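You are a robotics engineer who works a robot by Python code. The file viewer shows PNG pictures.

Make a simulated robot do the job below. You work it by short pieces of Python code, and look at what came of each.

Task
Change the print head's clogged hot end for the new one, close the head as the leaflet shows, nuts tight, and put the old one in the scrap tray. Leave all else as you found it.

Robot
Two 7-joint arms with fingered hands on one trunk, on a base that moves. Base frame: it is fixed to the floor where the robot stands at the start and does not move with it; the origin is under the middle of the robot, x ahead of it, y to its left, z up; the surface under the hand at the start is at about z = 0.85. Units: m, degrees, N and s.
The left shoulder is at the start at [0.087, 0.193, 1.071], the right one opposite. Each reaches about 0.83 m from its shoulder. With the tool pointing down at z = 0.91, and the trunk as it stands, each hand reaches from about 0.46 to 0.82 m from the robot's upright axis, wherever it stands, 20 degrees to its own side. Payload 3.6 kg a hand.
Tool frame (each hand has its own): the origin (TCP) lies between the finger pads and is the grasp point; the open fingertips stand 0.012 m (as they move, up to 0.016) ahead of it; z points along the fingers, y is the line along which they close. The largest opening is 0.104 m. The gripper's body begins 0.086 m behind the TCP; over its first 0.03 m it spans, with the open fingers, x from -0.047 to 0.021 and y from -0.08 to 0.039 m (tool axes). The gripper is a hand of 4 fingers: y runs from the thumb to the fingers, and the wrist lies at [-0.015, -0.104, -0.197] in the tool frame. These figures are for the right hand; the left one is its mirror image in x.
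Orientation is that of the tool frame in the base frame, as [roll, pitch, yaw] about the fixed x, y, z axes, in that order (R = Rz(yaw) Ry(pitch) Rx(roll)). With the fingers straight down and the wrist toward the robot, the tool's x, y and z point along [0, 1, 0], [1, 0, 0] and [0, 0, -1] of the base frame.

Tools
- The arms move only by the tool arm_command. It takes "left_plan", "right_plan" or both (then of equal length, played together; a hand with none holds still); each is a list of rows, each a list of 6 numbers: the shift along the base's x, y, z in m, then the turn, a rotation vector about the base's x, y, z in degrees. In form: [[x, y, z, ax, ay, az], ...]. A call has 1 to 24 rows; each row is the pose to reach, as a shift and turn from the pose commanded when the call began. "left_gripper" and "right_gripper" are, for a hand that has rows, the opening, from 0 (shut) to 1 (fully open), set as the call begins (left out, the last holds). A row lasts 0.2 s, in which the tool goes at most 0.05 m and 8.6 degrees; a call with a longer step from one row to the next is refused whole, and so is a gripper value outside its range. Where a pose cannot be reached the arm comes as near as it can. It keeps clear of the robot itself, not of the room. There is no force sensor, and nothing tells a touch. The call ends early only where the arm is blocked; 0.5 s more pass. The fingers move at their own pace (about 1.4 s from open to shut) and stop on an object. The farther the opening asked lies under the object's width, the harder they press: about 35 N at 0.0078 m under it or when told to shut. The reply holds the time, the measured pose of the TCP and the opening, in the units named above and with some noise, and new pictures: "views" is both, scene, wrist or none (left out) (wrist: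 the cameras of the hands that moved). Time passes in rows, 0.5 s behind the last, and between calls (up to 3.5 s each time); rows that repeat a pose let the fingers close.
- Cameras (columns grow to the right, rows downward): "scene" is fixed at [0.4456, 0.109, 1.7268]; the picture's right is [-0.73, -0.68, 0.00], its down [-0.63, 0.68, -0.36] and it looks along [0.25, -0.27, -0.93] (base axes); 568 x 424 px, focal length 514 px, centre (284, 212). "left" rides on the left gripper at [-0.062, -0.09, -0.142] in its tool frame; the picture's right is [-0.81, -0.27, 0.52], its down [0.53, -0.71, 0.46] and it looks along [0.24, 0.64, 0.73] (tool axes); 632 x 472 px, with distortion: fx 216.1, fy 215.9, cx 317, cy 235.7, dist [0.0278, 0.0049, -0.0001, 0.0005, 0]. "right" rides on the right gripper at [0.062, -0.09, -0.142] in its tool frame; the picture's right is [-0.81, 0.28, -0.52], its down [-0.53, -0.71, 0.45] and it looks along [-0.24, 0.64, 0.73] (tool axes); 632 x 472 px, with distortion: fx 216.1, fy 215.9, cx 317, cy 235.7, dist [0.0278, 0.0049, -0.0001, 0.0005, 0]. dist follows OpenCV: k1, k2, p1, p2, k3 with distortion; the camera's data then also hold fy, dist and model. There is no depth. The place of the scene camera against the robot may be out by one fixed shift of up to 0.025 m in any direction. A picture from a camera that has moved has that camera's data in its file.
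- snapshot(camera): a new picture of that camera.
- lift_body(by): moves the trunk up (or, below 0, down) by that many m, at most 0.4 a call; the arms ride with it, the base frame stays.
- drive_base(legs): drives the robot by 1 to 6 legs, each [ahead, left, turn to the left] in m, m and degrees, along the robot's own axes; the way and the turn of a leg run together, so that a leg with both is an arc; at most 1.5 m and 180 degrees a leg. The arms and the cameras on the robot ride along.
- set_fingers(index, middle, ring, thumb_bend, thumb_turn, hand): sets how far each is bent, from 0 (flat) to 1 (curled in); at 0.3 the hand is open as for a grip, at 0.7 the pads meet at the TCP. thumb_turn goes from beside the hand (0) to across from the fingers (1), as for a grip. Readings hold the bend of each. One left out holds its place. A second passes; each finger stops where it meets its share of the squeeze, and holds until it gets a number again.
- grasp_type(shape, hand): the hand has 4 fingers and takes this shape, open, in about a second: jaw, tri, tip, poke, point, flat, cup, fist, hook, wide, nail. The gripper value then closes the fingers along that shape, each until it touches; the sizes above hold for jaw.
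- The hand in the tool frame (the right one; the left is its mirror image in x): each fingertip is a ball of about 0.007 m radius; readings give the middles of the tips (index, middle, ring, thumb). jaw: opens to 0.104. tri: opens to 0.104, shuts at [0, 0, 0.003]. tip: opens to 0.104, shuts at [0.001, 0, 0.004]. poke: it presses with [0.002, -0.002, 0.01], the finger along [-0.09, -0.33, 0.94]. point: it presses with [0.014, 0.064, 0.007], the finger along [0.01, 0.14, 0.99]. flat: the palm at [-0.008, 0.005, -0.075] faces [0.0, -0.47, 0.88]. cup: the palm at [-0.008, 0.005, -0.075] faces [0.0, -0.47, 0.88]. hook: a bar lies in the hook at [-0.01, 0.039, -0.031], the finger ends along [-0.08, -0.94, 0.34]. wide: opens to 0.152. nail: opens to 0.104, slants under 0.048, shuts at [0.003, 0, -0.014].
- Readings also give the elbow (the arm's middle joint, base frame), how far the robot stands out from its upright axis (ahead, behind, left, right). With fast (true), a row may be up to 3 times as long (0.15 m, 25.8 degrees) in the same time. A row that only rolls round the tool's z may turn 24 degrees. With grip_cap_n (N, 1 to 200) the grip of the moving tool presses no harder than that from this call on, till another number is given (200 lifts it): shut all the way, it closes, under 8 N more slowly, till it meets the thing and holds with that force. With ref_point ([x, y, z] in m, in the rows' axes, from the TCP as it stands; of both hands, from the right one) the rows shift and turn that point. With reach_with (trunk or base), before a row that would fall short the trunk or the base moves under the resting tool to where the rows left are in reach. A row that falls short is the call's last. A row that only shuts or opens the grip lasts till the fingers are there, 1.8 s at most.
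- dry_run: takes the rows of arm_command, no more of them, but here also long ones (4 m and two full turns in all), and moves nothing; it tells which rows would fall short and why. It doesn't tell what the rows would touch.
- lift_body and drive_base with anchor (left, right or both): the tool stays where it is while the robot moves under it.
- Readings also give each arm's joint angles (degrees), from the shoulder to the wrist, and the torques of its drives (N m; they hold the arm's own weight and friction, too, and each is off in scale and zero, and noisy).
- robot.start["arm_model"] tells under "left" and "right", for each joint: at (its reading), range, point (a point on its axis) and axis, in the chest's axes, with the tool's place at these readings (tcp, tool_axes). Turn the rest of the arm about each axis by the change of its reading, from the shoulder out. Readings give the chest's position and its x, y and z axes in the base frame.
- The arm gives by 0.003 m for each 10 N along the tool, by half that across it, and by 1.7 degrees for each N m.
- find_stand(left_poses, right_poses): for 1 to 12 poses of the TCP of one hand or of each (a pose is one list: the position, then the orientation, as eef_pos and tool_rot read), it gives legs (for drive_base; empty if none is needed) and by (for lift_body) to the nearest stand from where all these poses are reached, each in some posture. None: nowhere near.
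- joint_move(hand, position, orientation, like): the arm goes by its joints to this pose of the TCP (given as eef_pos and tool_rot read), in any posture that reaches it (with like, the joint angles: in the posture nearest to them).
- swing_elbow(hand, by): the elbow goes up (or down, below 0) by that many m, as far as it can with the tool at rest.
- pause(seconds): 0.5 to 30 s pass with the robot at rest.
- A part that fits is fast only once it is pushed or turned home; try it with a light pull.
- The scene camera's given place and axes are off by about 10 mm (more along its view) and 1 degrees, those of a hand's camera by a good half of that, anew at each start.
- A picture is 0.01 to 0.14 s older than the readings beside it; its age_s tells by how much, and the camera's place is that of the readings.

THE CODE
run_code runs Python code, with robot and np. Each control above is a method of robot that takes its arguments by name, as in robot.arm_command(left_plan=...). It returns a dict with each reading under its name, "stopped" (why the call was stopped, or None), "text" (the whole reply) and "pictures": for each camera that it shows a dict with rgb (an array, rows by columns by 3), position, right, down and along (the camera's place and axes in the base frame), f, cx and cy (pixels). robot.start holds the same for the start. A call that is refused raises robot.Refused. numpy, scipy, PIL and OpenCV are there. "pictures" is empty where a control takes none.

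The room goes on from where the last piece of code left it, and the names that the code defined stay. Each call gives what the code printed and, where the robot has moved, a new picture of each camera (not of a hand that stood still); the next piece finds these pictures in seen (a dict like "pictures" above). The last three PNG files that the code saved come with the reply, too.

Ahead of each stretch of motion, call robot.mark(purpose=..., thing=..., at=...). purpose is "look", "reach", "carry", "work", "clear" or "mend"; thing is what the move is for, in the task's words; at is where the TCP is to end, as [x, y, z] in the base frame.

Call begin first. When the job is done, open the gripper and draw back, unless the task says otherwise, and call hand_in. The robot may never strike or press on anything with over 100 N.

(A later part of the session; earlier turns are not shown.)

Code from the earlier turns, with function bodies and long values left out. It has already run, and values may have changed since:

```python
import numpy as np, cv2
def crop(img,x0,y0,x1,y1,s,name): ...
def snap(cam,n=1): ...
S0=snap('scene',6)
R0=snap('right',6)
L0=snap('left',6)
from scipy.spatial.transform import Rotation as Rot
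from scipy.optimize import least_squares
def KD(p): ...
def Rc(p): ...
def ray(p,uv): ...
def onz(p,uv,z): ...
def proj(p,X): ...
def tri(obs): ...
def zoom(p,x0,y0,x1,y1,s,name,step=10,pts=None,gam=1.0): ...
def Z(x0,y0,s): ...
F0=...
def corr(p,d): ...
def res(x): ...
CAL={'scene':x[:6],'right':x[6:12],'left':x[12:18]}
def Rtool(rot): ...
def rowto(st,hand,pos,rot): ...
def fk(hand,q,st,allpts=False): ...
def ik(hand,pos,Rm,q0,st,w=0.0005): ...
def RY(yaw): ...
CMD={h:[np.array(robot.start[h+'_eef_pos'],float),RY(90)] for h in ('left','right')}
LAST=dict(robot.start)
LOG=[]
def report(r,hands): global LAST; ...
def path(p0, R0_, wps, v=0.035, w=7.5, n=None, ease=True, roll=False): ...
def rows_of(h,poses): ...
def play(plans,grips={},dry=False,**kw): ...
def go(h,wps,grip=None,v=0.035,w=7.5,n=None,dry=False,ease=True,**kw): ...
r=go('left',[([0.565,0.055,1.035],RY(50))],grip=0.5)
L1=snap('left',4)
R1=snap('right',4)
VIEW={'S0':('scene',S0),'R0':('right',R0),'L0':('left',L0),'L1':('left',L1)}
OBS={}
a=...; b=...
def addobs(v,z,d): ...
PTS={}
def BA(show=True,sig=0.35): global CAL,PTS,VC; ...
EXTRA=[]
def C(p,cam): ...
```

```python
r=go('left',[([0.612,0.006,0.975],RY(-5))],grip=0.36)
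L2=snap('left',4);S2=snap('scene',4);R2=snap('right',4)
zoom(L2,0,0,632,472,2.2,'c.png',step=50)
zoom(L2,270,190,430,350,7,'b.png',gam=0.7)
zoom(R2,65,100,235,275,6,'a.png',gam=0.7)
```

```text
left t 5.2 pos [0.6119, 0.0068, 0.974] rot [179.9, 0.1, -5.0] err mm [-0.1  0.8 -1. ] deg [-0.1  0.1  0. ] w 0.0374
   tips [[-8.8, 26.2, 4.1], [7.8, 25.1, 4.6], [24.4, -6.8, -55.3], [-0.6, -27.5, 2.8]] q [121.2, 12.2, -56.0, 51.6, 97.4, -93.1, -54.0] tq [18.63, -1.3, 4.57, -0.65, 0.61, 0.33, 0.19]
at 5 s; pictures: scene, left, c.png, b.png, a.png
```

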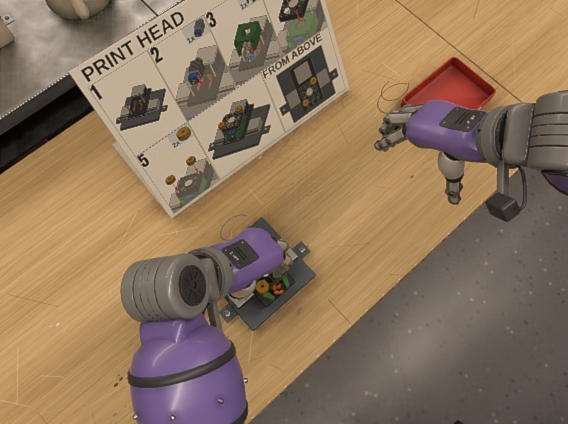

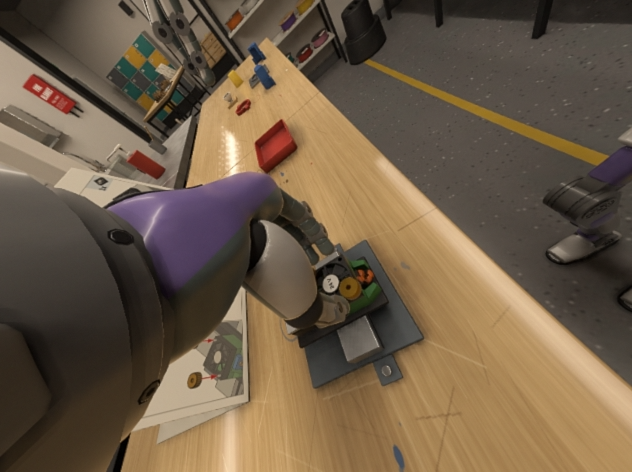

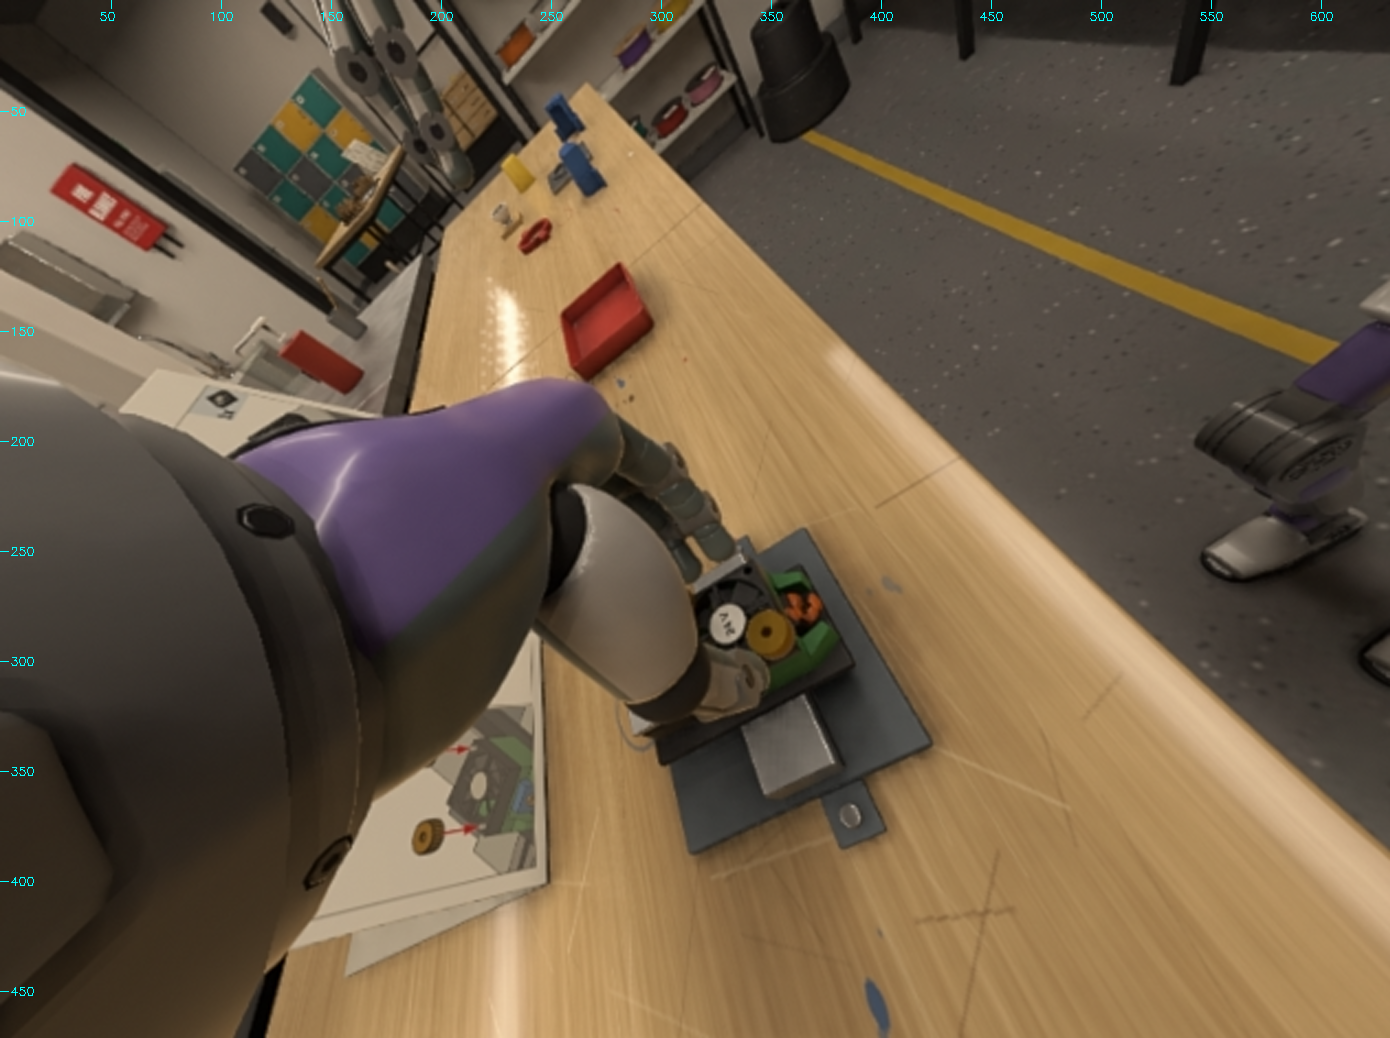

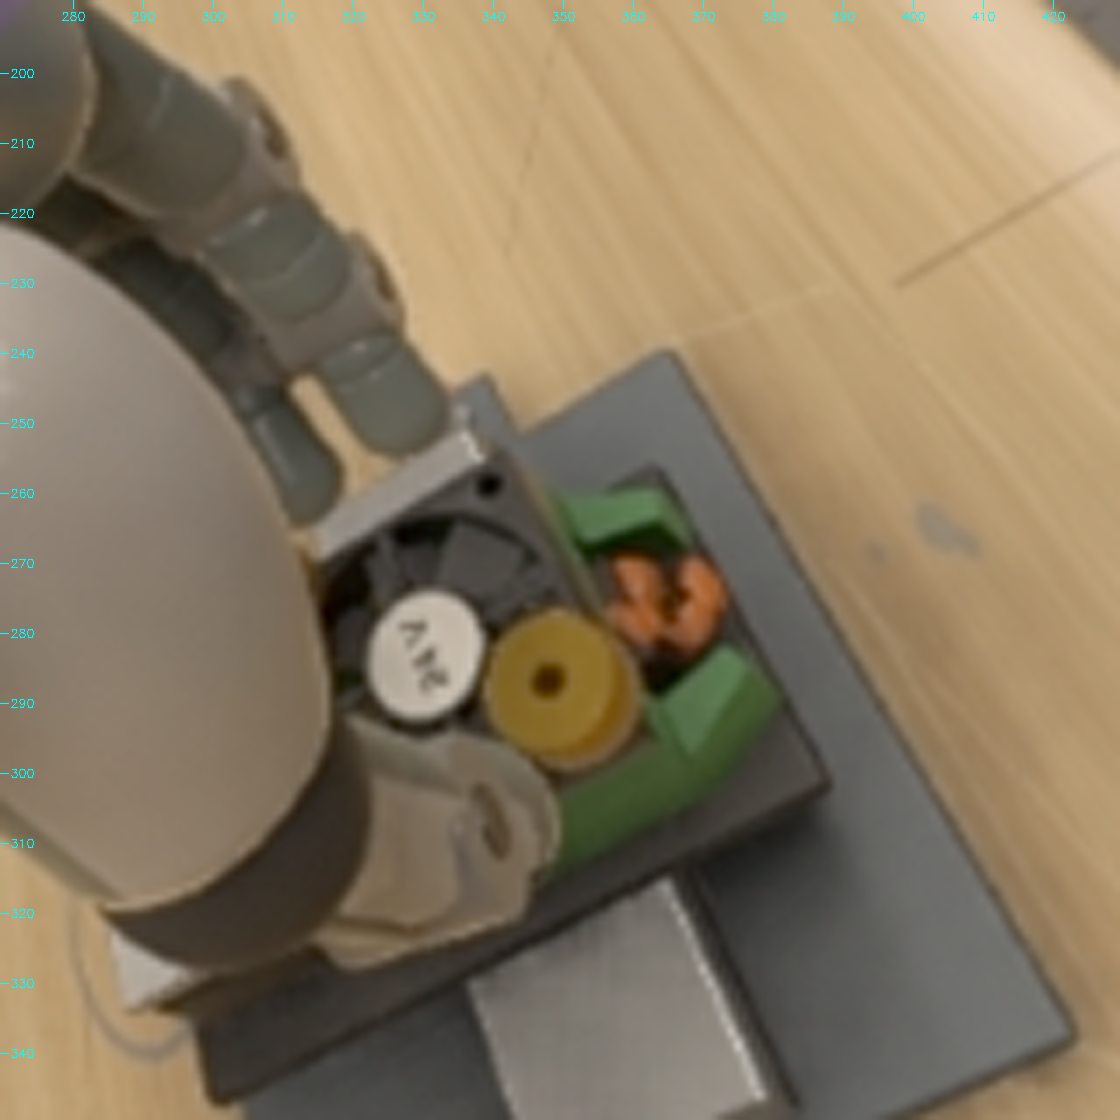

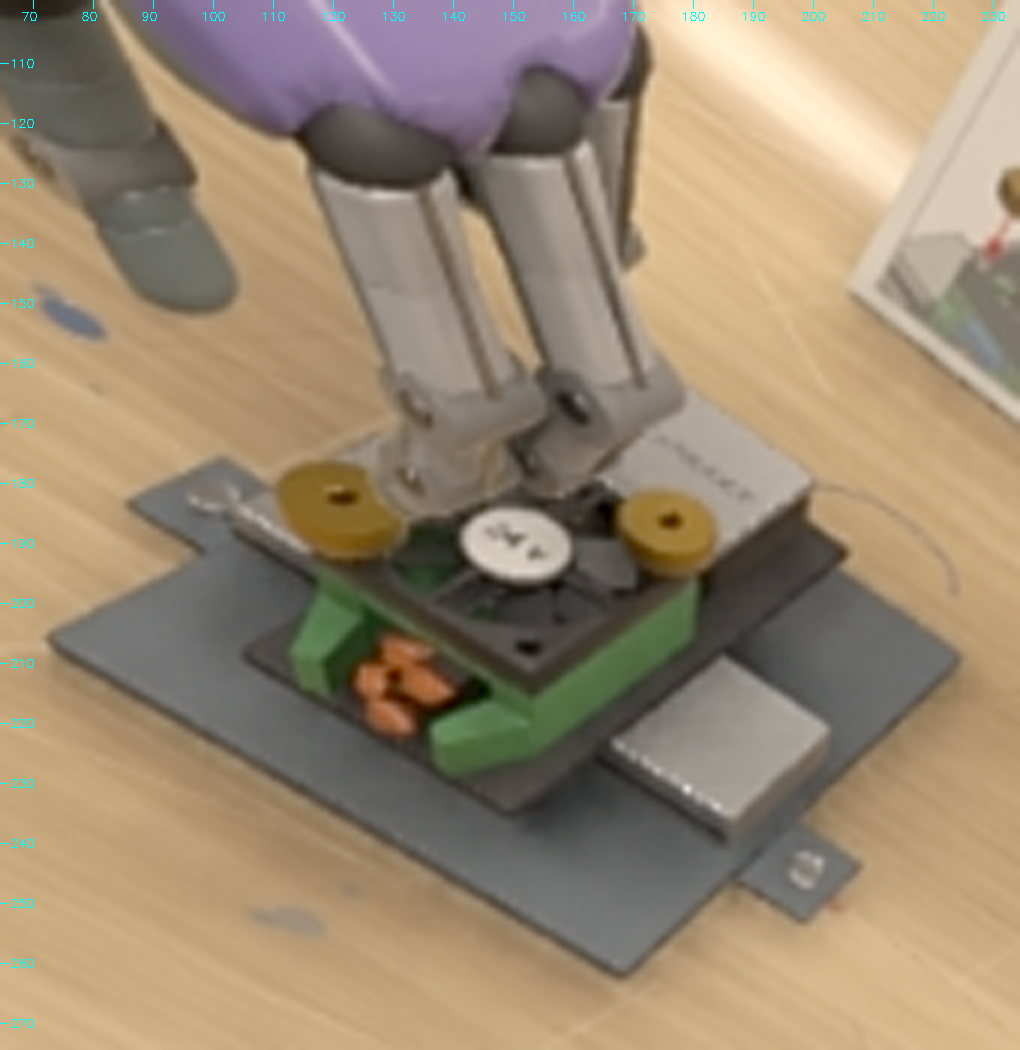

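```python
zoom(L2,210,30,310,130,11,'a.png',gam=0.8)
zoom(L2,280,220,440,400,6,'b.png',gam=0.7,pts=proj(C(L2,'left'),np.array(LAST['left_eef_pos'])+Rtool(LAST['left_tool_rot']).apply(LAST['left_fingertips'])))
tipsW=np.array(LAST['left_eef_pos'])+Rtool(LAST['left_tool_rot']).apply(LAST['left_fingertips'])
zoom(R2,65,100,185,200,9,'c.png',gam=0.7,pts=proj(C(R2,'right'),tipsW))
ST2=dict(LAST)
for uv in [(243,107),(231,103),(236,80),(254,81),(267,80),(257,55)]: print(uv,np.round(onz(C(L2,'left'),uv,0.85),3))
```

```text
(243, 107) [ 0.664 -1.009  0.85 ]
(231, 103) [ 0.714 -1.208  0.85 ]
(236, 80) [ 0.637 -1.493  0.85 ]
(254, 81) [ 0.56  -1.184  0.85 ]
(267, 80) [ 0.515 -1.037  0.85 ]
(257, 55) [ 0.459 -1.539  0.85 ]
at 5 s; pictures: a.png, b.png, c.png
```

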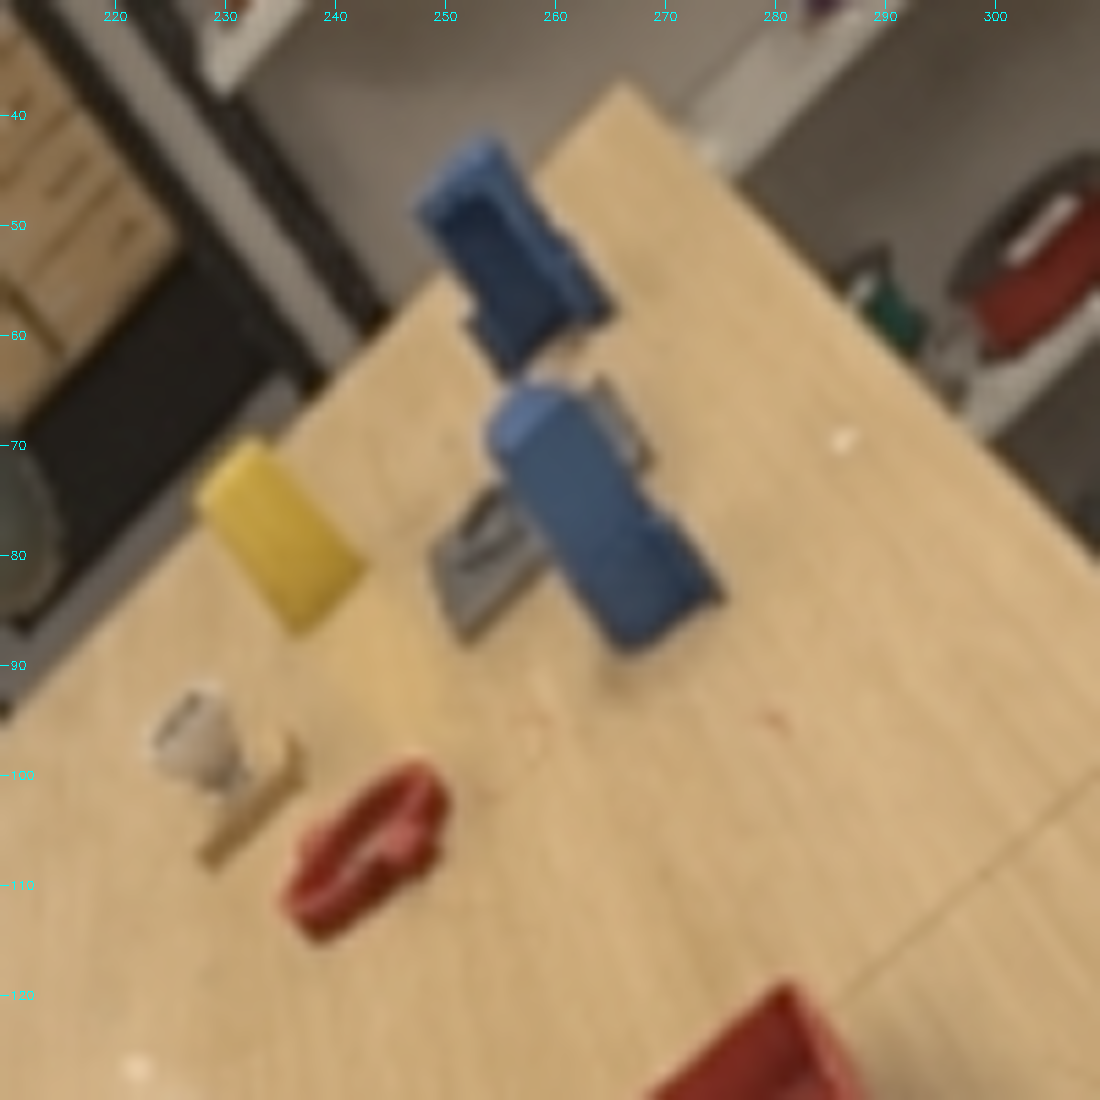

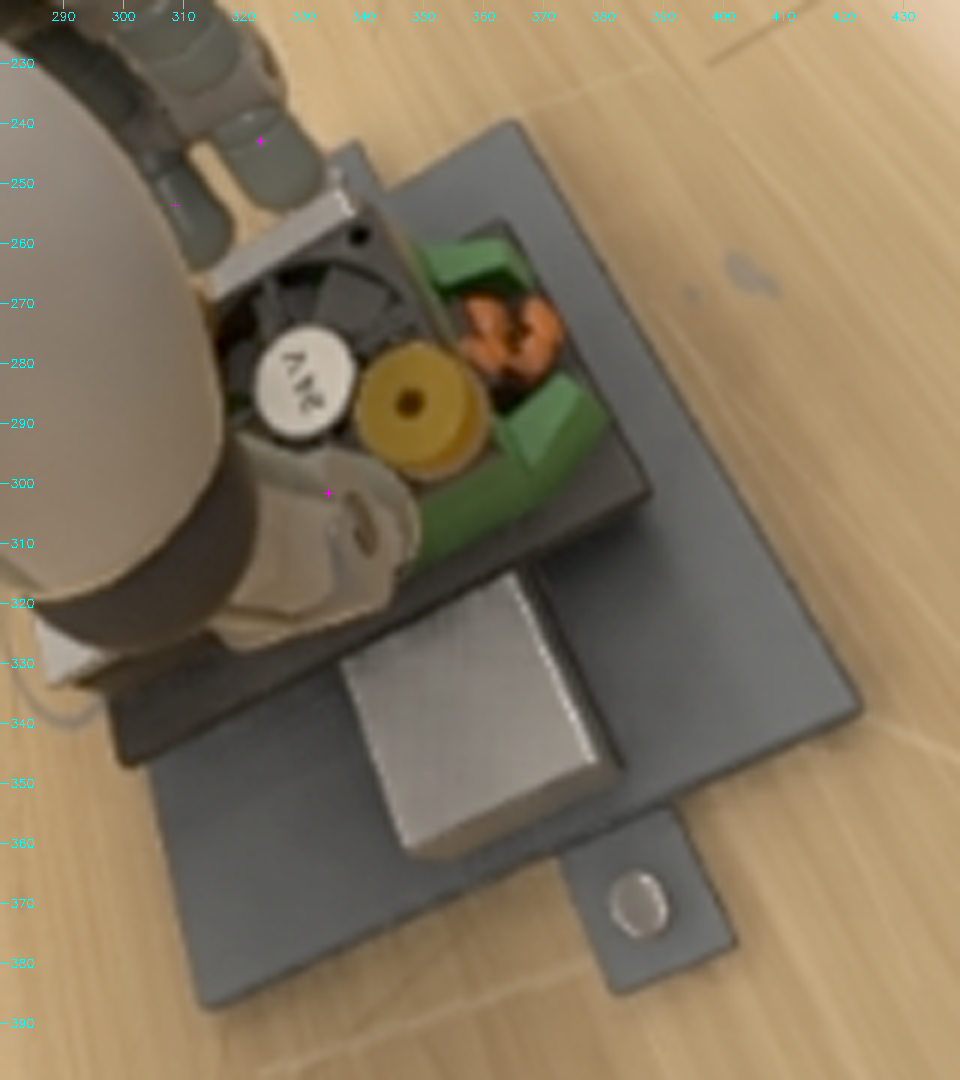

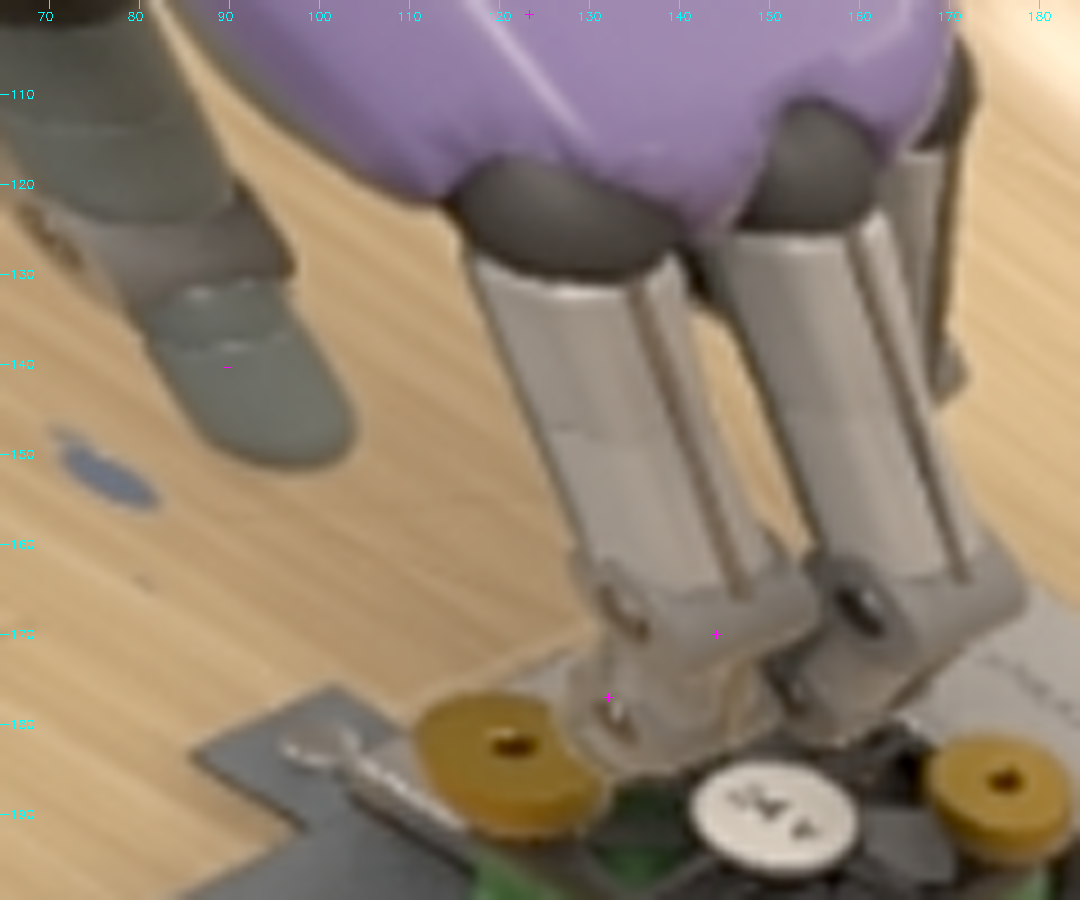

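```python
VIEW['L2']=('left',L2)
addobs('L2',Z(270,190,7),dict(nutA=(548,680),hub=(427,656),hole_nr=(488,485),plate_nr=(672,347),plate_nl=(1077,1036),car_nr=(659,464),car_nl=(830,779),ext_fl=(131,1007)))
addobs('L2',Z(280,220,6),dict(plate_fl=(203,1008),screwL=(639,904),blkL_nl=(601,765)))
OBS[('L2','redspot')]=np.array([685/2.2-.5,359/2.2-.5])
def tipcon(cam,p,st,hand,i,uv,sig=1.0):
    X=np.array(st[hand+'_eef_pos'])+Rtool(st[hand+'_tool_rot']).apply(st[hand+'_fingertips'][i])
    return lambda D,P: (proj(corr(p,D[cam]),X)[0]-uv)/sig
EXTRA=[tipcon('left',L2,ST2,'left',0,np.array([325.6,247.1])),tipcon('left',L2,ST2,'left',1,np.array([311.2,257.4])),tipcon('right',R2,ST2,'left',3,np.array([95.1,143.9]),2.0)]
BA()
print([f(CAL,PTS) for f in EXTRA])
```

```text
[[-12.8    2.57  32.49  -0.06  -0.49  -0.58]
 [ -1.52  -0.34  -7.33  -0.37   0.16   0.22]
 [ -7.     0.63  -0.18  -0.2   -0.32   0.2 ]] cost 36.5 n 226
sd [[4.12, 4.12, 3.95, 0.28, 0.29, 0.27], [1.88, 1.89, 1.91, 0.26, 0.27, 0.25], [0.83, 1.01, 1.25, 0.21, 0.17, 0.19]]
S0 rms 0.19 [-0.    0.    0.01 -0.   -0.   -0.  ] []
R0 rms 0.18 [ 0.02 -0.02 -0.01 -0.    0.01  0.01] []
L0 rms 0.22 [ 0.1  -0.06 -0.01  0.02  0.01  0.03] []
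L1 rms 0.19 [-0.04  0.39 -0.22 -0.05  0.02  0.02] []
L2 rms 0.22 [-0.19 -0.06  0.21 -0.01 -0.05 -0.04] []
blkL_nl [0.6247 0.051  0.8747] [0.9 0.8 1.9]
blkR_fr [ 0.6531 -0.0799  0.8745] [1.1 1.1 2. ]
blkR_nr [ 0.6143 -0.077   0.8744] [0.9 1.  2. ]
car_nl [0.5916 0.0203 0.8819] [0.7 0.6 1.8]
car_nr [ 0.5867 -0.0417  0.881 ] [0.7 0.8 1.8]
ext_fl [0.7045 0.     0.9069] [1.3 1.  1.8]
ext_fr [ 0.7019 -0.0401  0.9059] [1.3 1.1 1.9]
hole_fl [0.6501 0.0045 0.921 ] [1.  0.8 1.7]
hole_nr [ 0.6068 -0.0321  0.9214] [0.7 0.8 1.6]
hub [ 0.6283 -0.0136  0.921 ] [0.8 0.8 1.6]
nutA [0.61   0.0078 0.9341] [0.7 0.7 1.5]
nutB [ 0.6466 -0.0352  0.9339] [1.  0.9 1.6]
plate_fl [0.7236 0.048  0.8542] [1.4 1.1 1.9]
plate_fr [ 0.7125 -0.0904  0.854 ] [1.4 1.3 1.9]
plate_nl [0.5849 0.0594 0.8539] [0.7 0.7 1.9]
plate_nr [ 0.5734 -0.0787  0.8541] [0.7 0.9 1.9]
redspot [ 0.5717 -0.335   0.8479] [1.6 2.9 2.7]
screwL [0.6358 0.0679 0.8543] [1.  0.8 2.1]
screwR [ 0.6221 -0.0956  0.8542] [1.  1.1 2.2]
[array([ 0.34915841, -1.36481788]), array([ 0.62275541, -1.04611671]), array([-0.7113001 ,  0.48190509])]
at 5 s; pictures: none, as the robot has not moved
```

```python
robot.mark(purpose='reach',thing='near nut',at=[0.610,0.0078,0.9345])
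r=go('left',[([0.6101,0.0072,0.9353],RY(-5))],v=0.015)
L3=snap('left',4);R3=snap('right',4);ST3=dict(LAST)
def tipsw(st,h): return np.array(st[h+'_eef_pos'])+Rtool(st[h+'_tool_rot']).apply(st[h+'_fingertips'])
def circ(c,r,n=16): return np.array(c)+np.array([[r*np.cos(a),r*np.sin(a),0] for a in np.linspace(0,2*np.pi,n,endpoint=False)])
zoom(L3,280,215,400,335,9,'a.png',gam=0.7,pts=proj(C(L3,'left'),np.r_[tipsw(LAST,'left'),[PTS['nutA']],circ(PTS['nutA'],0.01)]))
zoom(R3,75,130,195,230,9,'b.png',gam=0.7,pts=proj(C(R3,'right'),np.r_[tipsw(LAST,'left'),[PTS['nutA']]]))
```

```text
left t 6.5 pos [0.6104, 0.0071, 0.9342] rot [179.9, 0.1, -4.9] err mm [ 0.3 -0.1 -1.1] deg [-0.1  0.1  0.1] w 0.0374
   tips [[-8.8, 26.2, 4.1], [7.8, 25.1, 4.6], [24.4, -6.8, -55.3], [-0.6, -27.5, 2.8]] q [116.3, 14.5, -57.8, 56.1, 97.0, -89.3, -54.4] tq [18.0, -0.5, 4.5, -0.62, 0.41, 0.37, 0.23]
at 6 s; pictures: scene, left, a.png, b.png
```

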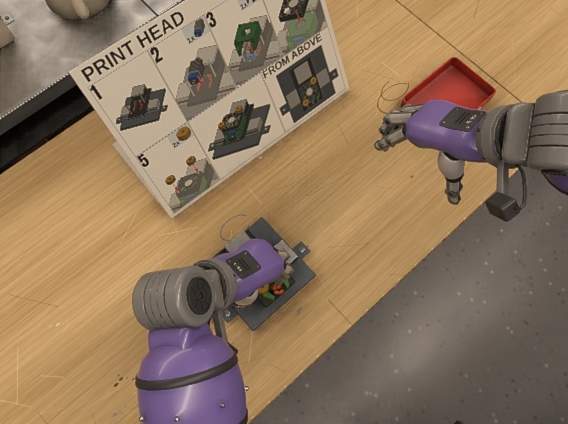

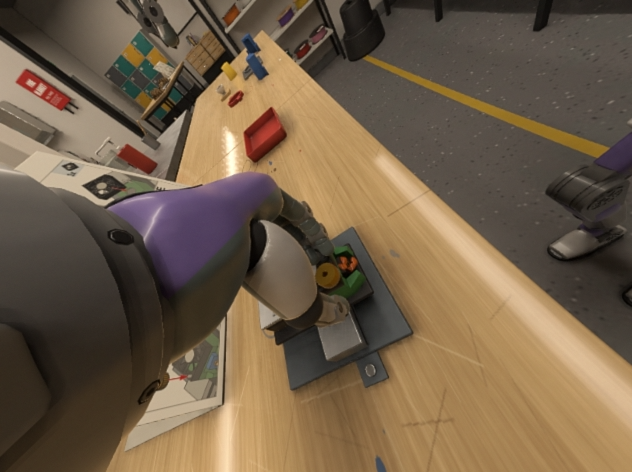

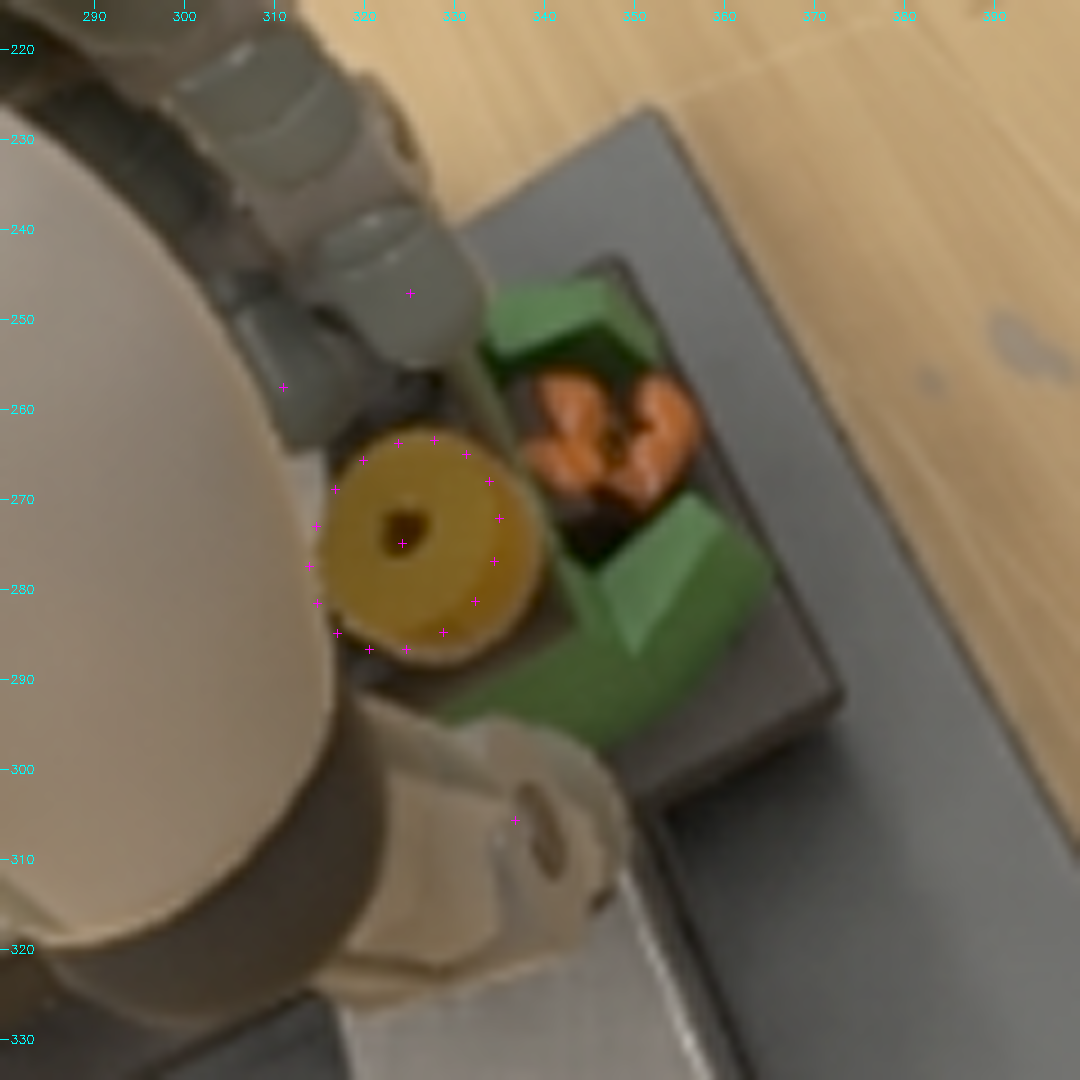

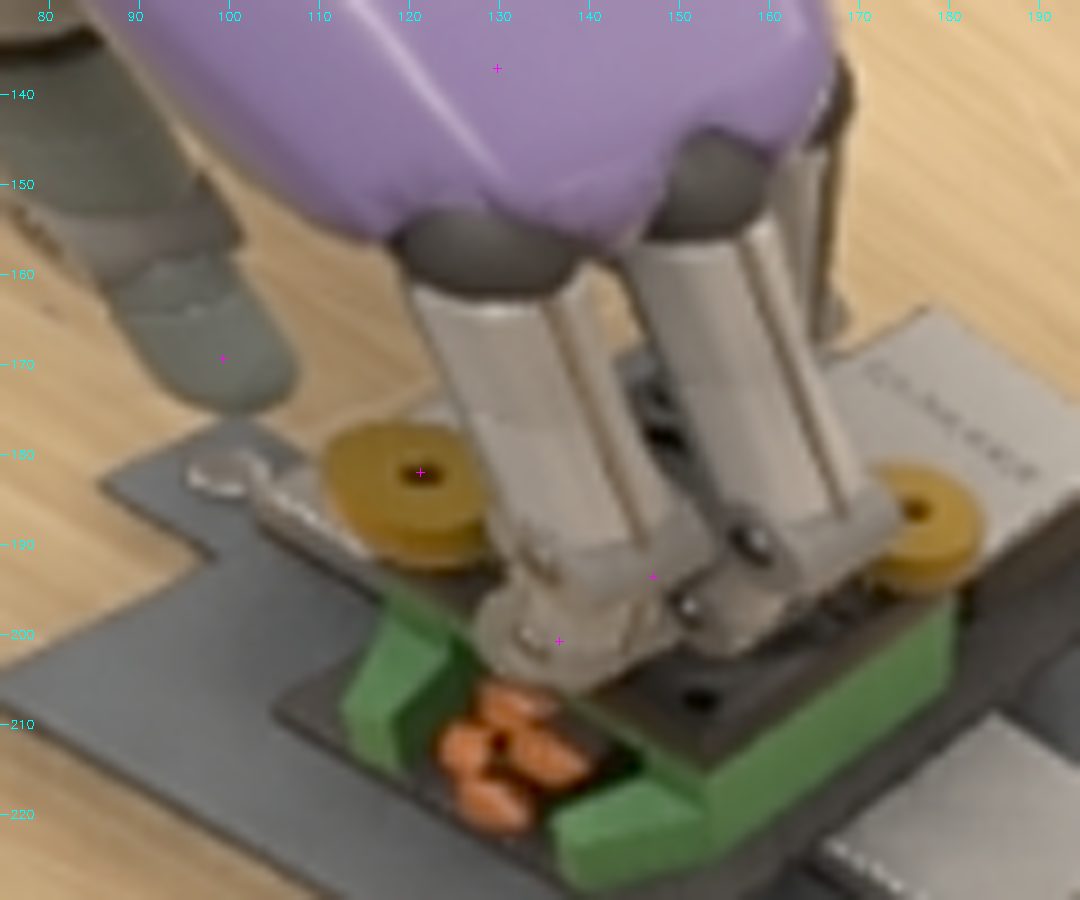

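```python
VIEW['L3']=('left',L3)
addobs('L3',Z(280,215,9),dict(nutA=(404,533),plate_nr=(652,103),car_nr=(617,253),car_nl=(845,690)))
BA(show=['nutA','nutB','hub'])
robot.mark(purpose='work',thing='near nut',at=[0.610,0.007,0.9345])
r=play({'left':[tuple(CMD['left'])]},{'left':0.0},grip_cap_n=30)
L4=snap('left',4);R4=snap('right',4);ST4=dict(LAST)
zoom(L4,280,215,400,335,9,'a.png',gam=0.7,pts=proj(C(L4,'left'),np.r_[tipsw(LAST,'left'),[PTS['nutA']]]))
zoom(R4,75,130,195,230,9,'b.png',gam=0.7,pts=proj(C(R4,'right'),np.r_[tipsw(LAST,'left'),[PTS['nutA']]]))
```

```text
[[-14.51   2.48  35.02  -0.12  -0.35  -0.62]
 [ -1.86  -0.62  -6.79  -0.38   0.06   0.22]
 [ -7.3    0.64   0.24  -0.19  -0.22   0.17]] cost 42.5 n 240
sd [[4.06, 4.08, 3.76, 0.28, 0.29, 0.27], [1.85, 1.88, 1.86, 0.26, 0.27, 0.25], [0.8, 1.0, 1.23, 0.2, 0.17, 0.19]]
S0 rms 0.19 [-0.01  0.    0.01 -0.   -0.   -0.  ] []
R0 rms 0.19 [ 0.01 -0.03 -0.02 -0.    0.    0.01] []
L0 rms 0.23 [ 0.11 -0.06  0.01  0.02  0.01  0.03] []
L1 rms 0.2 [-0.03  0.37 -0.26 -0.04  0.03  0.02] []
L2 rms 0.22 [-0.09 -0.36  0.14  0.04 -0.04 -0.07] []
L3 rms 0.3 [-0.11  0.29  0.08 -0.05 -0.01  0.02] []
hub [ 0.6275 -0.0134  0.9221] [0.8 0.7 1.5]
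nutA [0.6094 0.0079 0.935 ] [0.7 0.6 1.4]
nutB [ 0.6457 -0.035   0.9349] [0.9 0.8 1.5]
left t 8.0 pos [0.6092, 0.0074, 0.9343] rot [-180.0, 0.1, -4.9] err mm [-0.9  0.2 -1. ] deg [0.  0.1 0.1] w 0.0135
   tips [[-8.1, 13.0, 4.4], [10.1, 11.6, 4.9], [24.7, -6.7, -56.3], [-0.4, -13.4, 1.4]] q [116.3, 14.5, -57.7, 56.2, 97.0, -89.3, -54.3] tq [18.29, -0.45, 4.99, -0.05, 0.49, 0.66, 0.12]
at 8 s; pictures: scene, left, a.png, b.png
```

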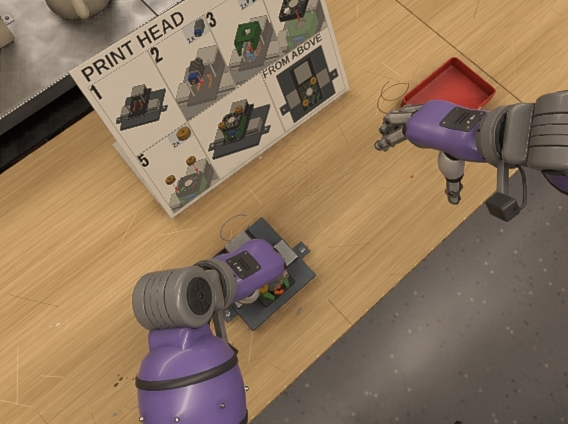

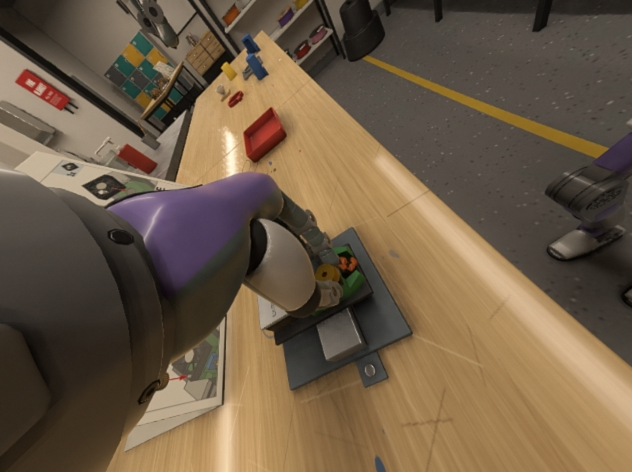

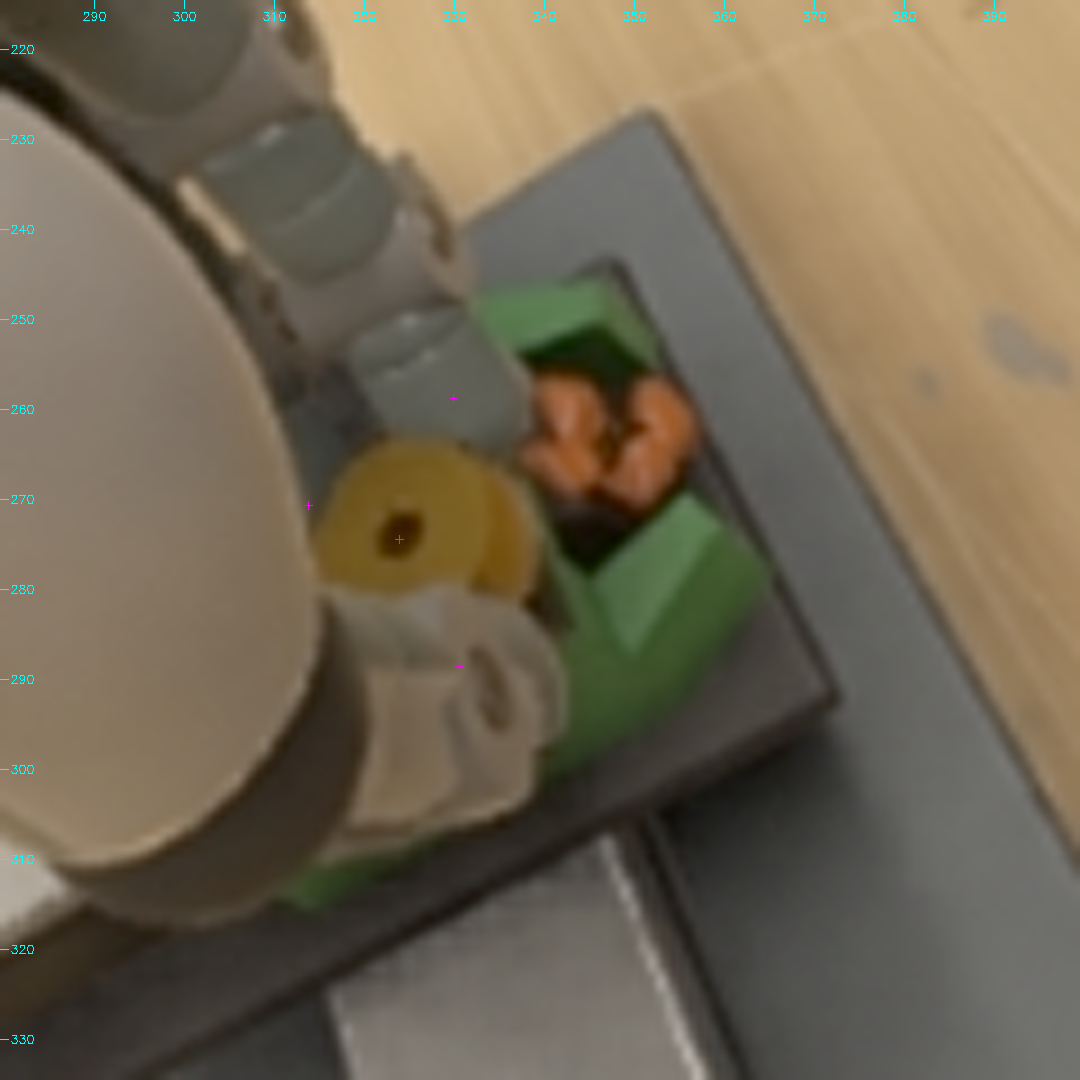

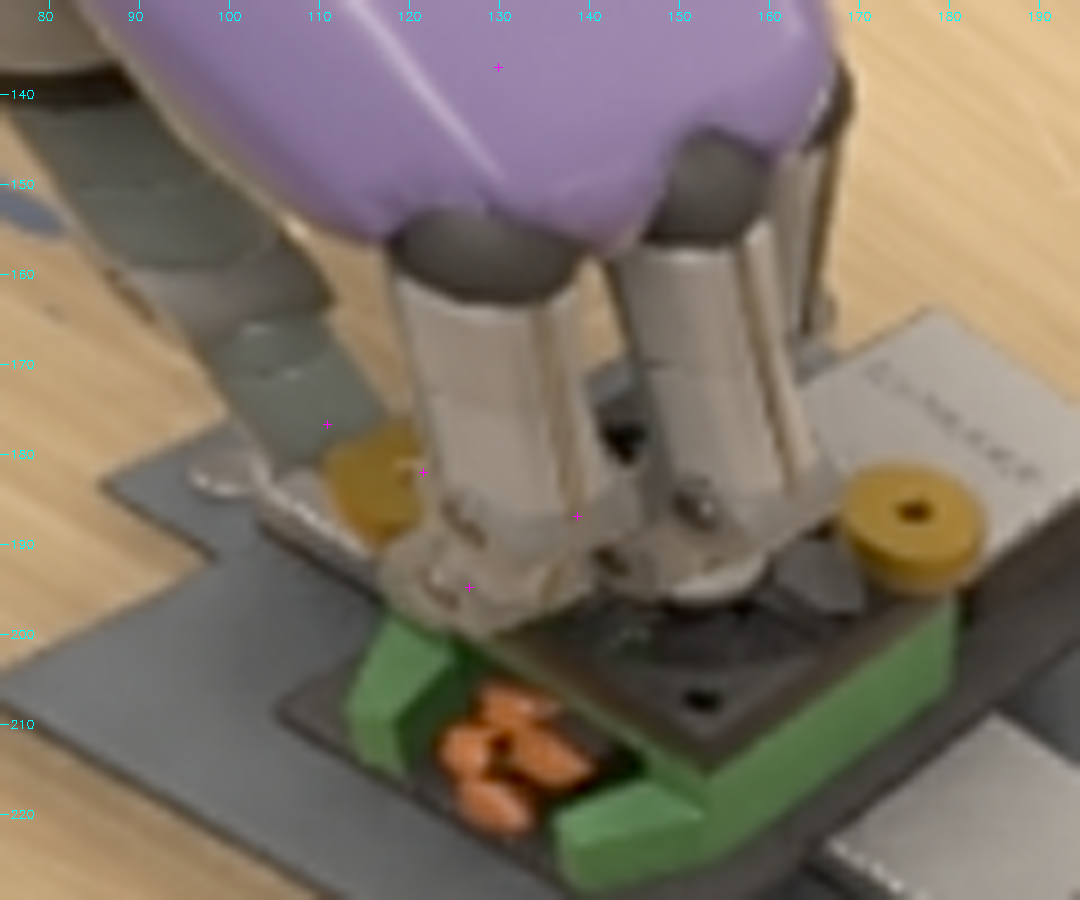

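```python
def turn(h,pos,yaw0,yaw1,w=8.0):
    p0=CMD[h][0].copy();n=int(np.ceil(abs(yaw1-yaw0)/w+1));sp=np.ones(n);sp[0]=sp[-1]=0.5;s=np.cumsum(sp)/sp.sum()
    return [(p0+f*(np.array(pos)-p0),RY(yaw0+f*(yaw1-yaw0))) for f in s]
r=play({'left':turn('left',[0.6097,0.0074,0.9360],-5,135)})
L5=snap('left',4);R5=snap('right',4);ST5=dict(LAST)
zoom(L5,0,0,632,472,2.2,'c.png',step=50)
zoom(L5,280,215,400,335,9,'a.png',gam=0.7,pts=proj(C(L5,'left'),np.r_[tipsw(LAST,'left'),[PTS['nutA']]]))
zoom(R5,75,130,195,230,9,'b.png',gam=0.7,pts=proj(C(R5,'right'),np.r_[tipsw(LAST,'left'),[PTS['nutA']]]))
```

```text
left t 12.3 pos [0.6119, 0.017, 0.9339] rot [179.7, 0.1, 136.0] err mm [ 2.2  9.6 -2.1] deg [ 0.1 -0.3  1. ] w 0.0001
   tips [[-8.9, 5.2, 2.7], [7.9, 9.5, 4.9], [25.3, -3.7, -66.2], [3.8, 5.4, -1.8]] q [126.1, 7.6, -81.0, 76.8, 53.1, -112.6, 104.8] tq [17.83, -11.12, 8.61, 0.89, 1.13, 3.04, 0.36]
at 12 s; pictures: scene, left, c.png, a.png, b.png
```

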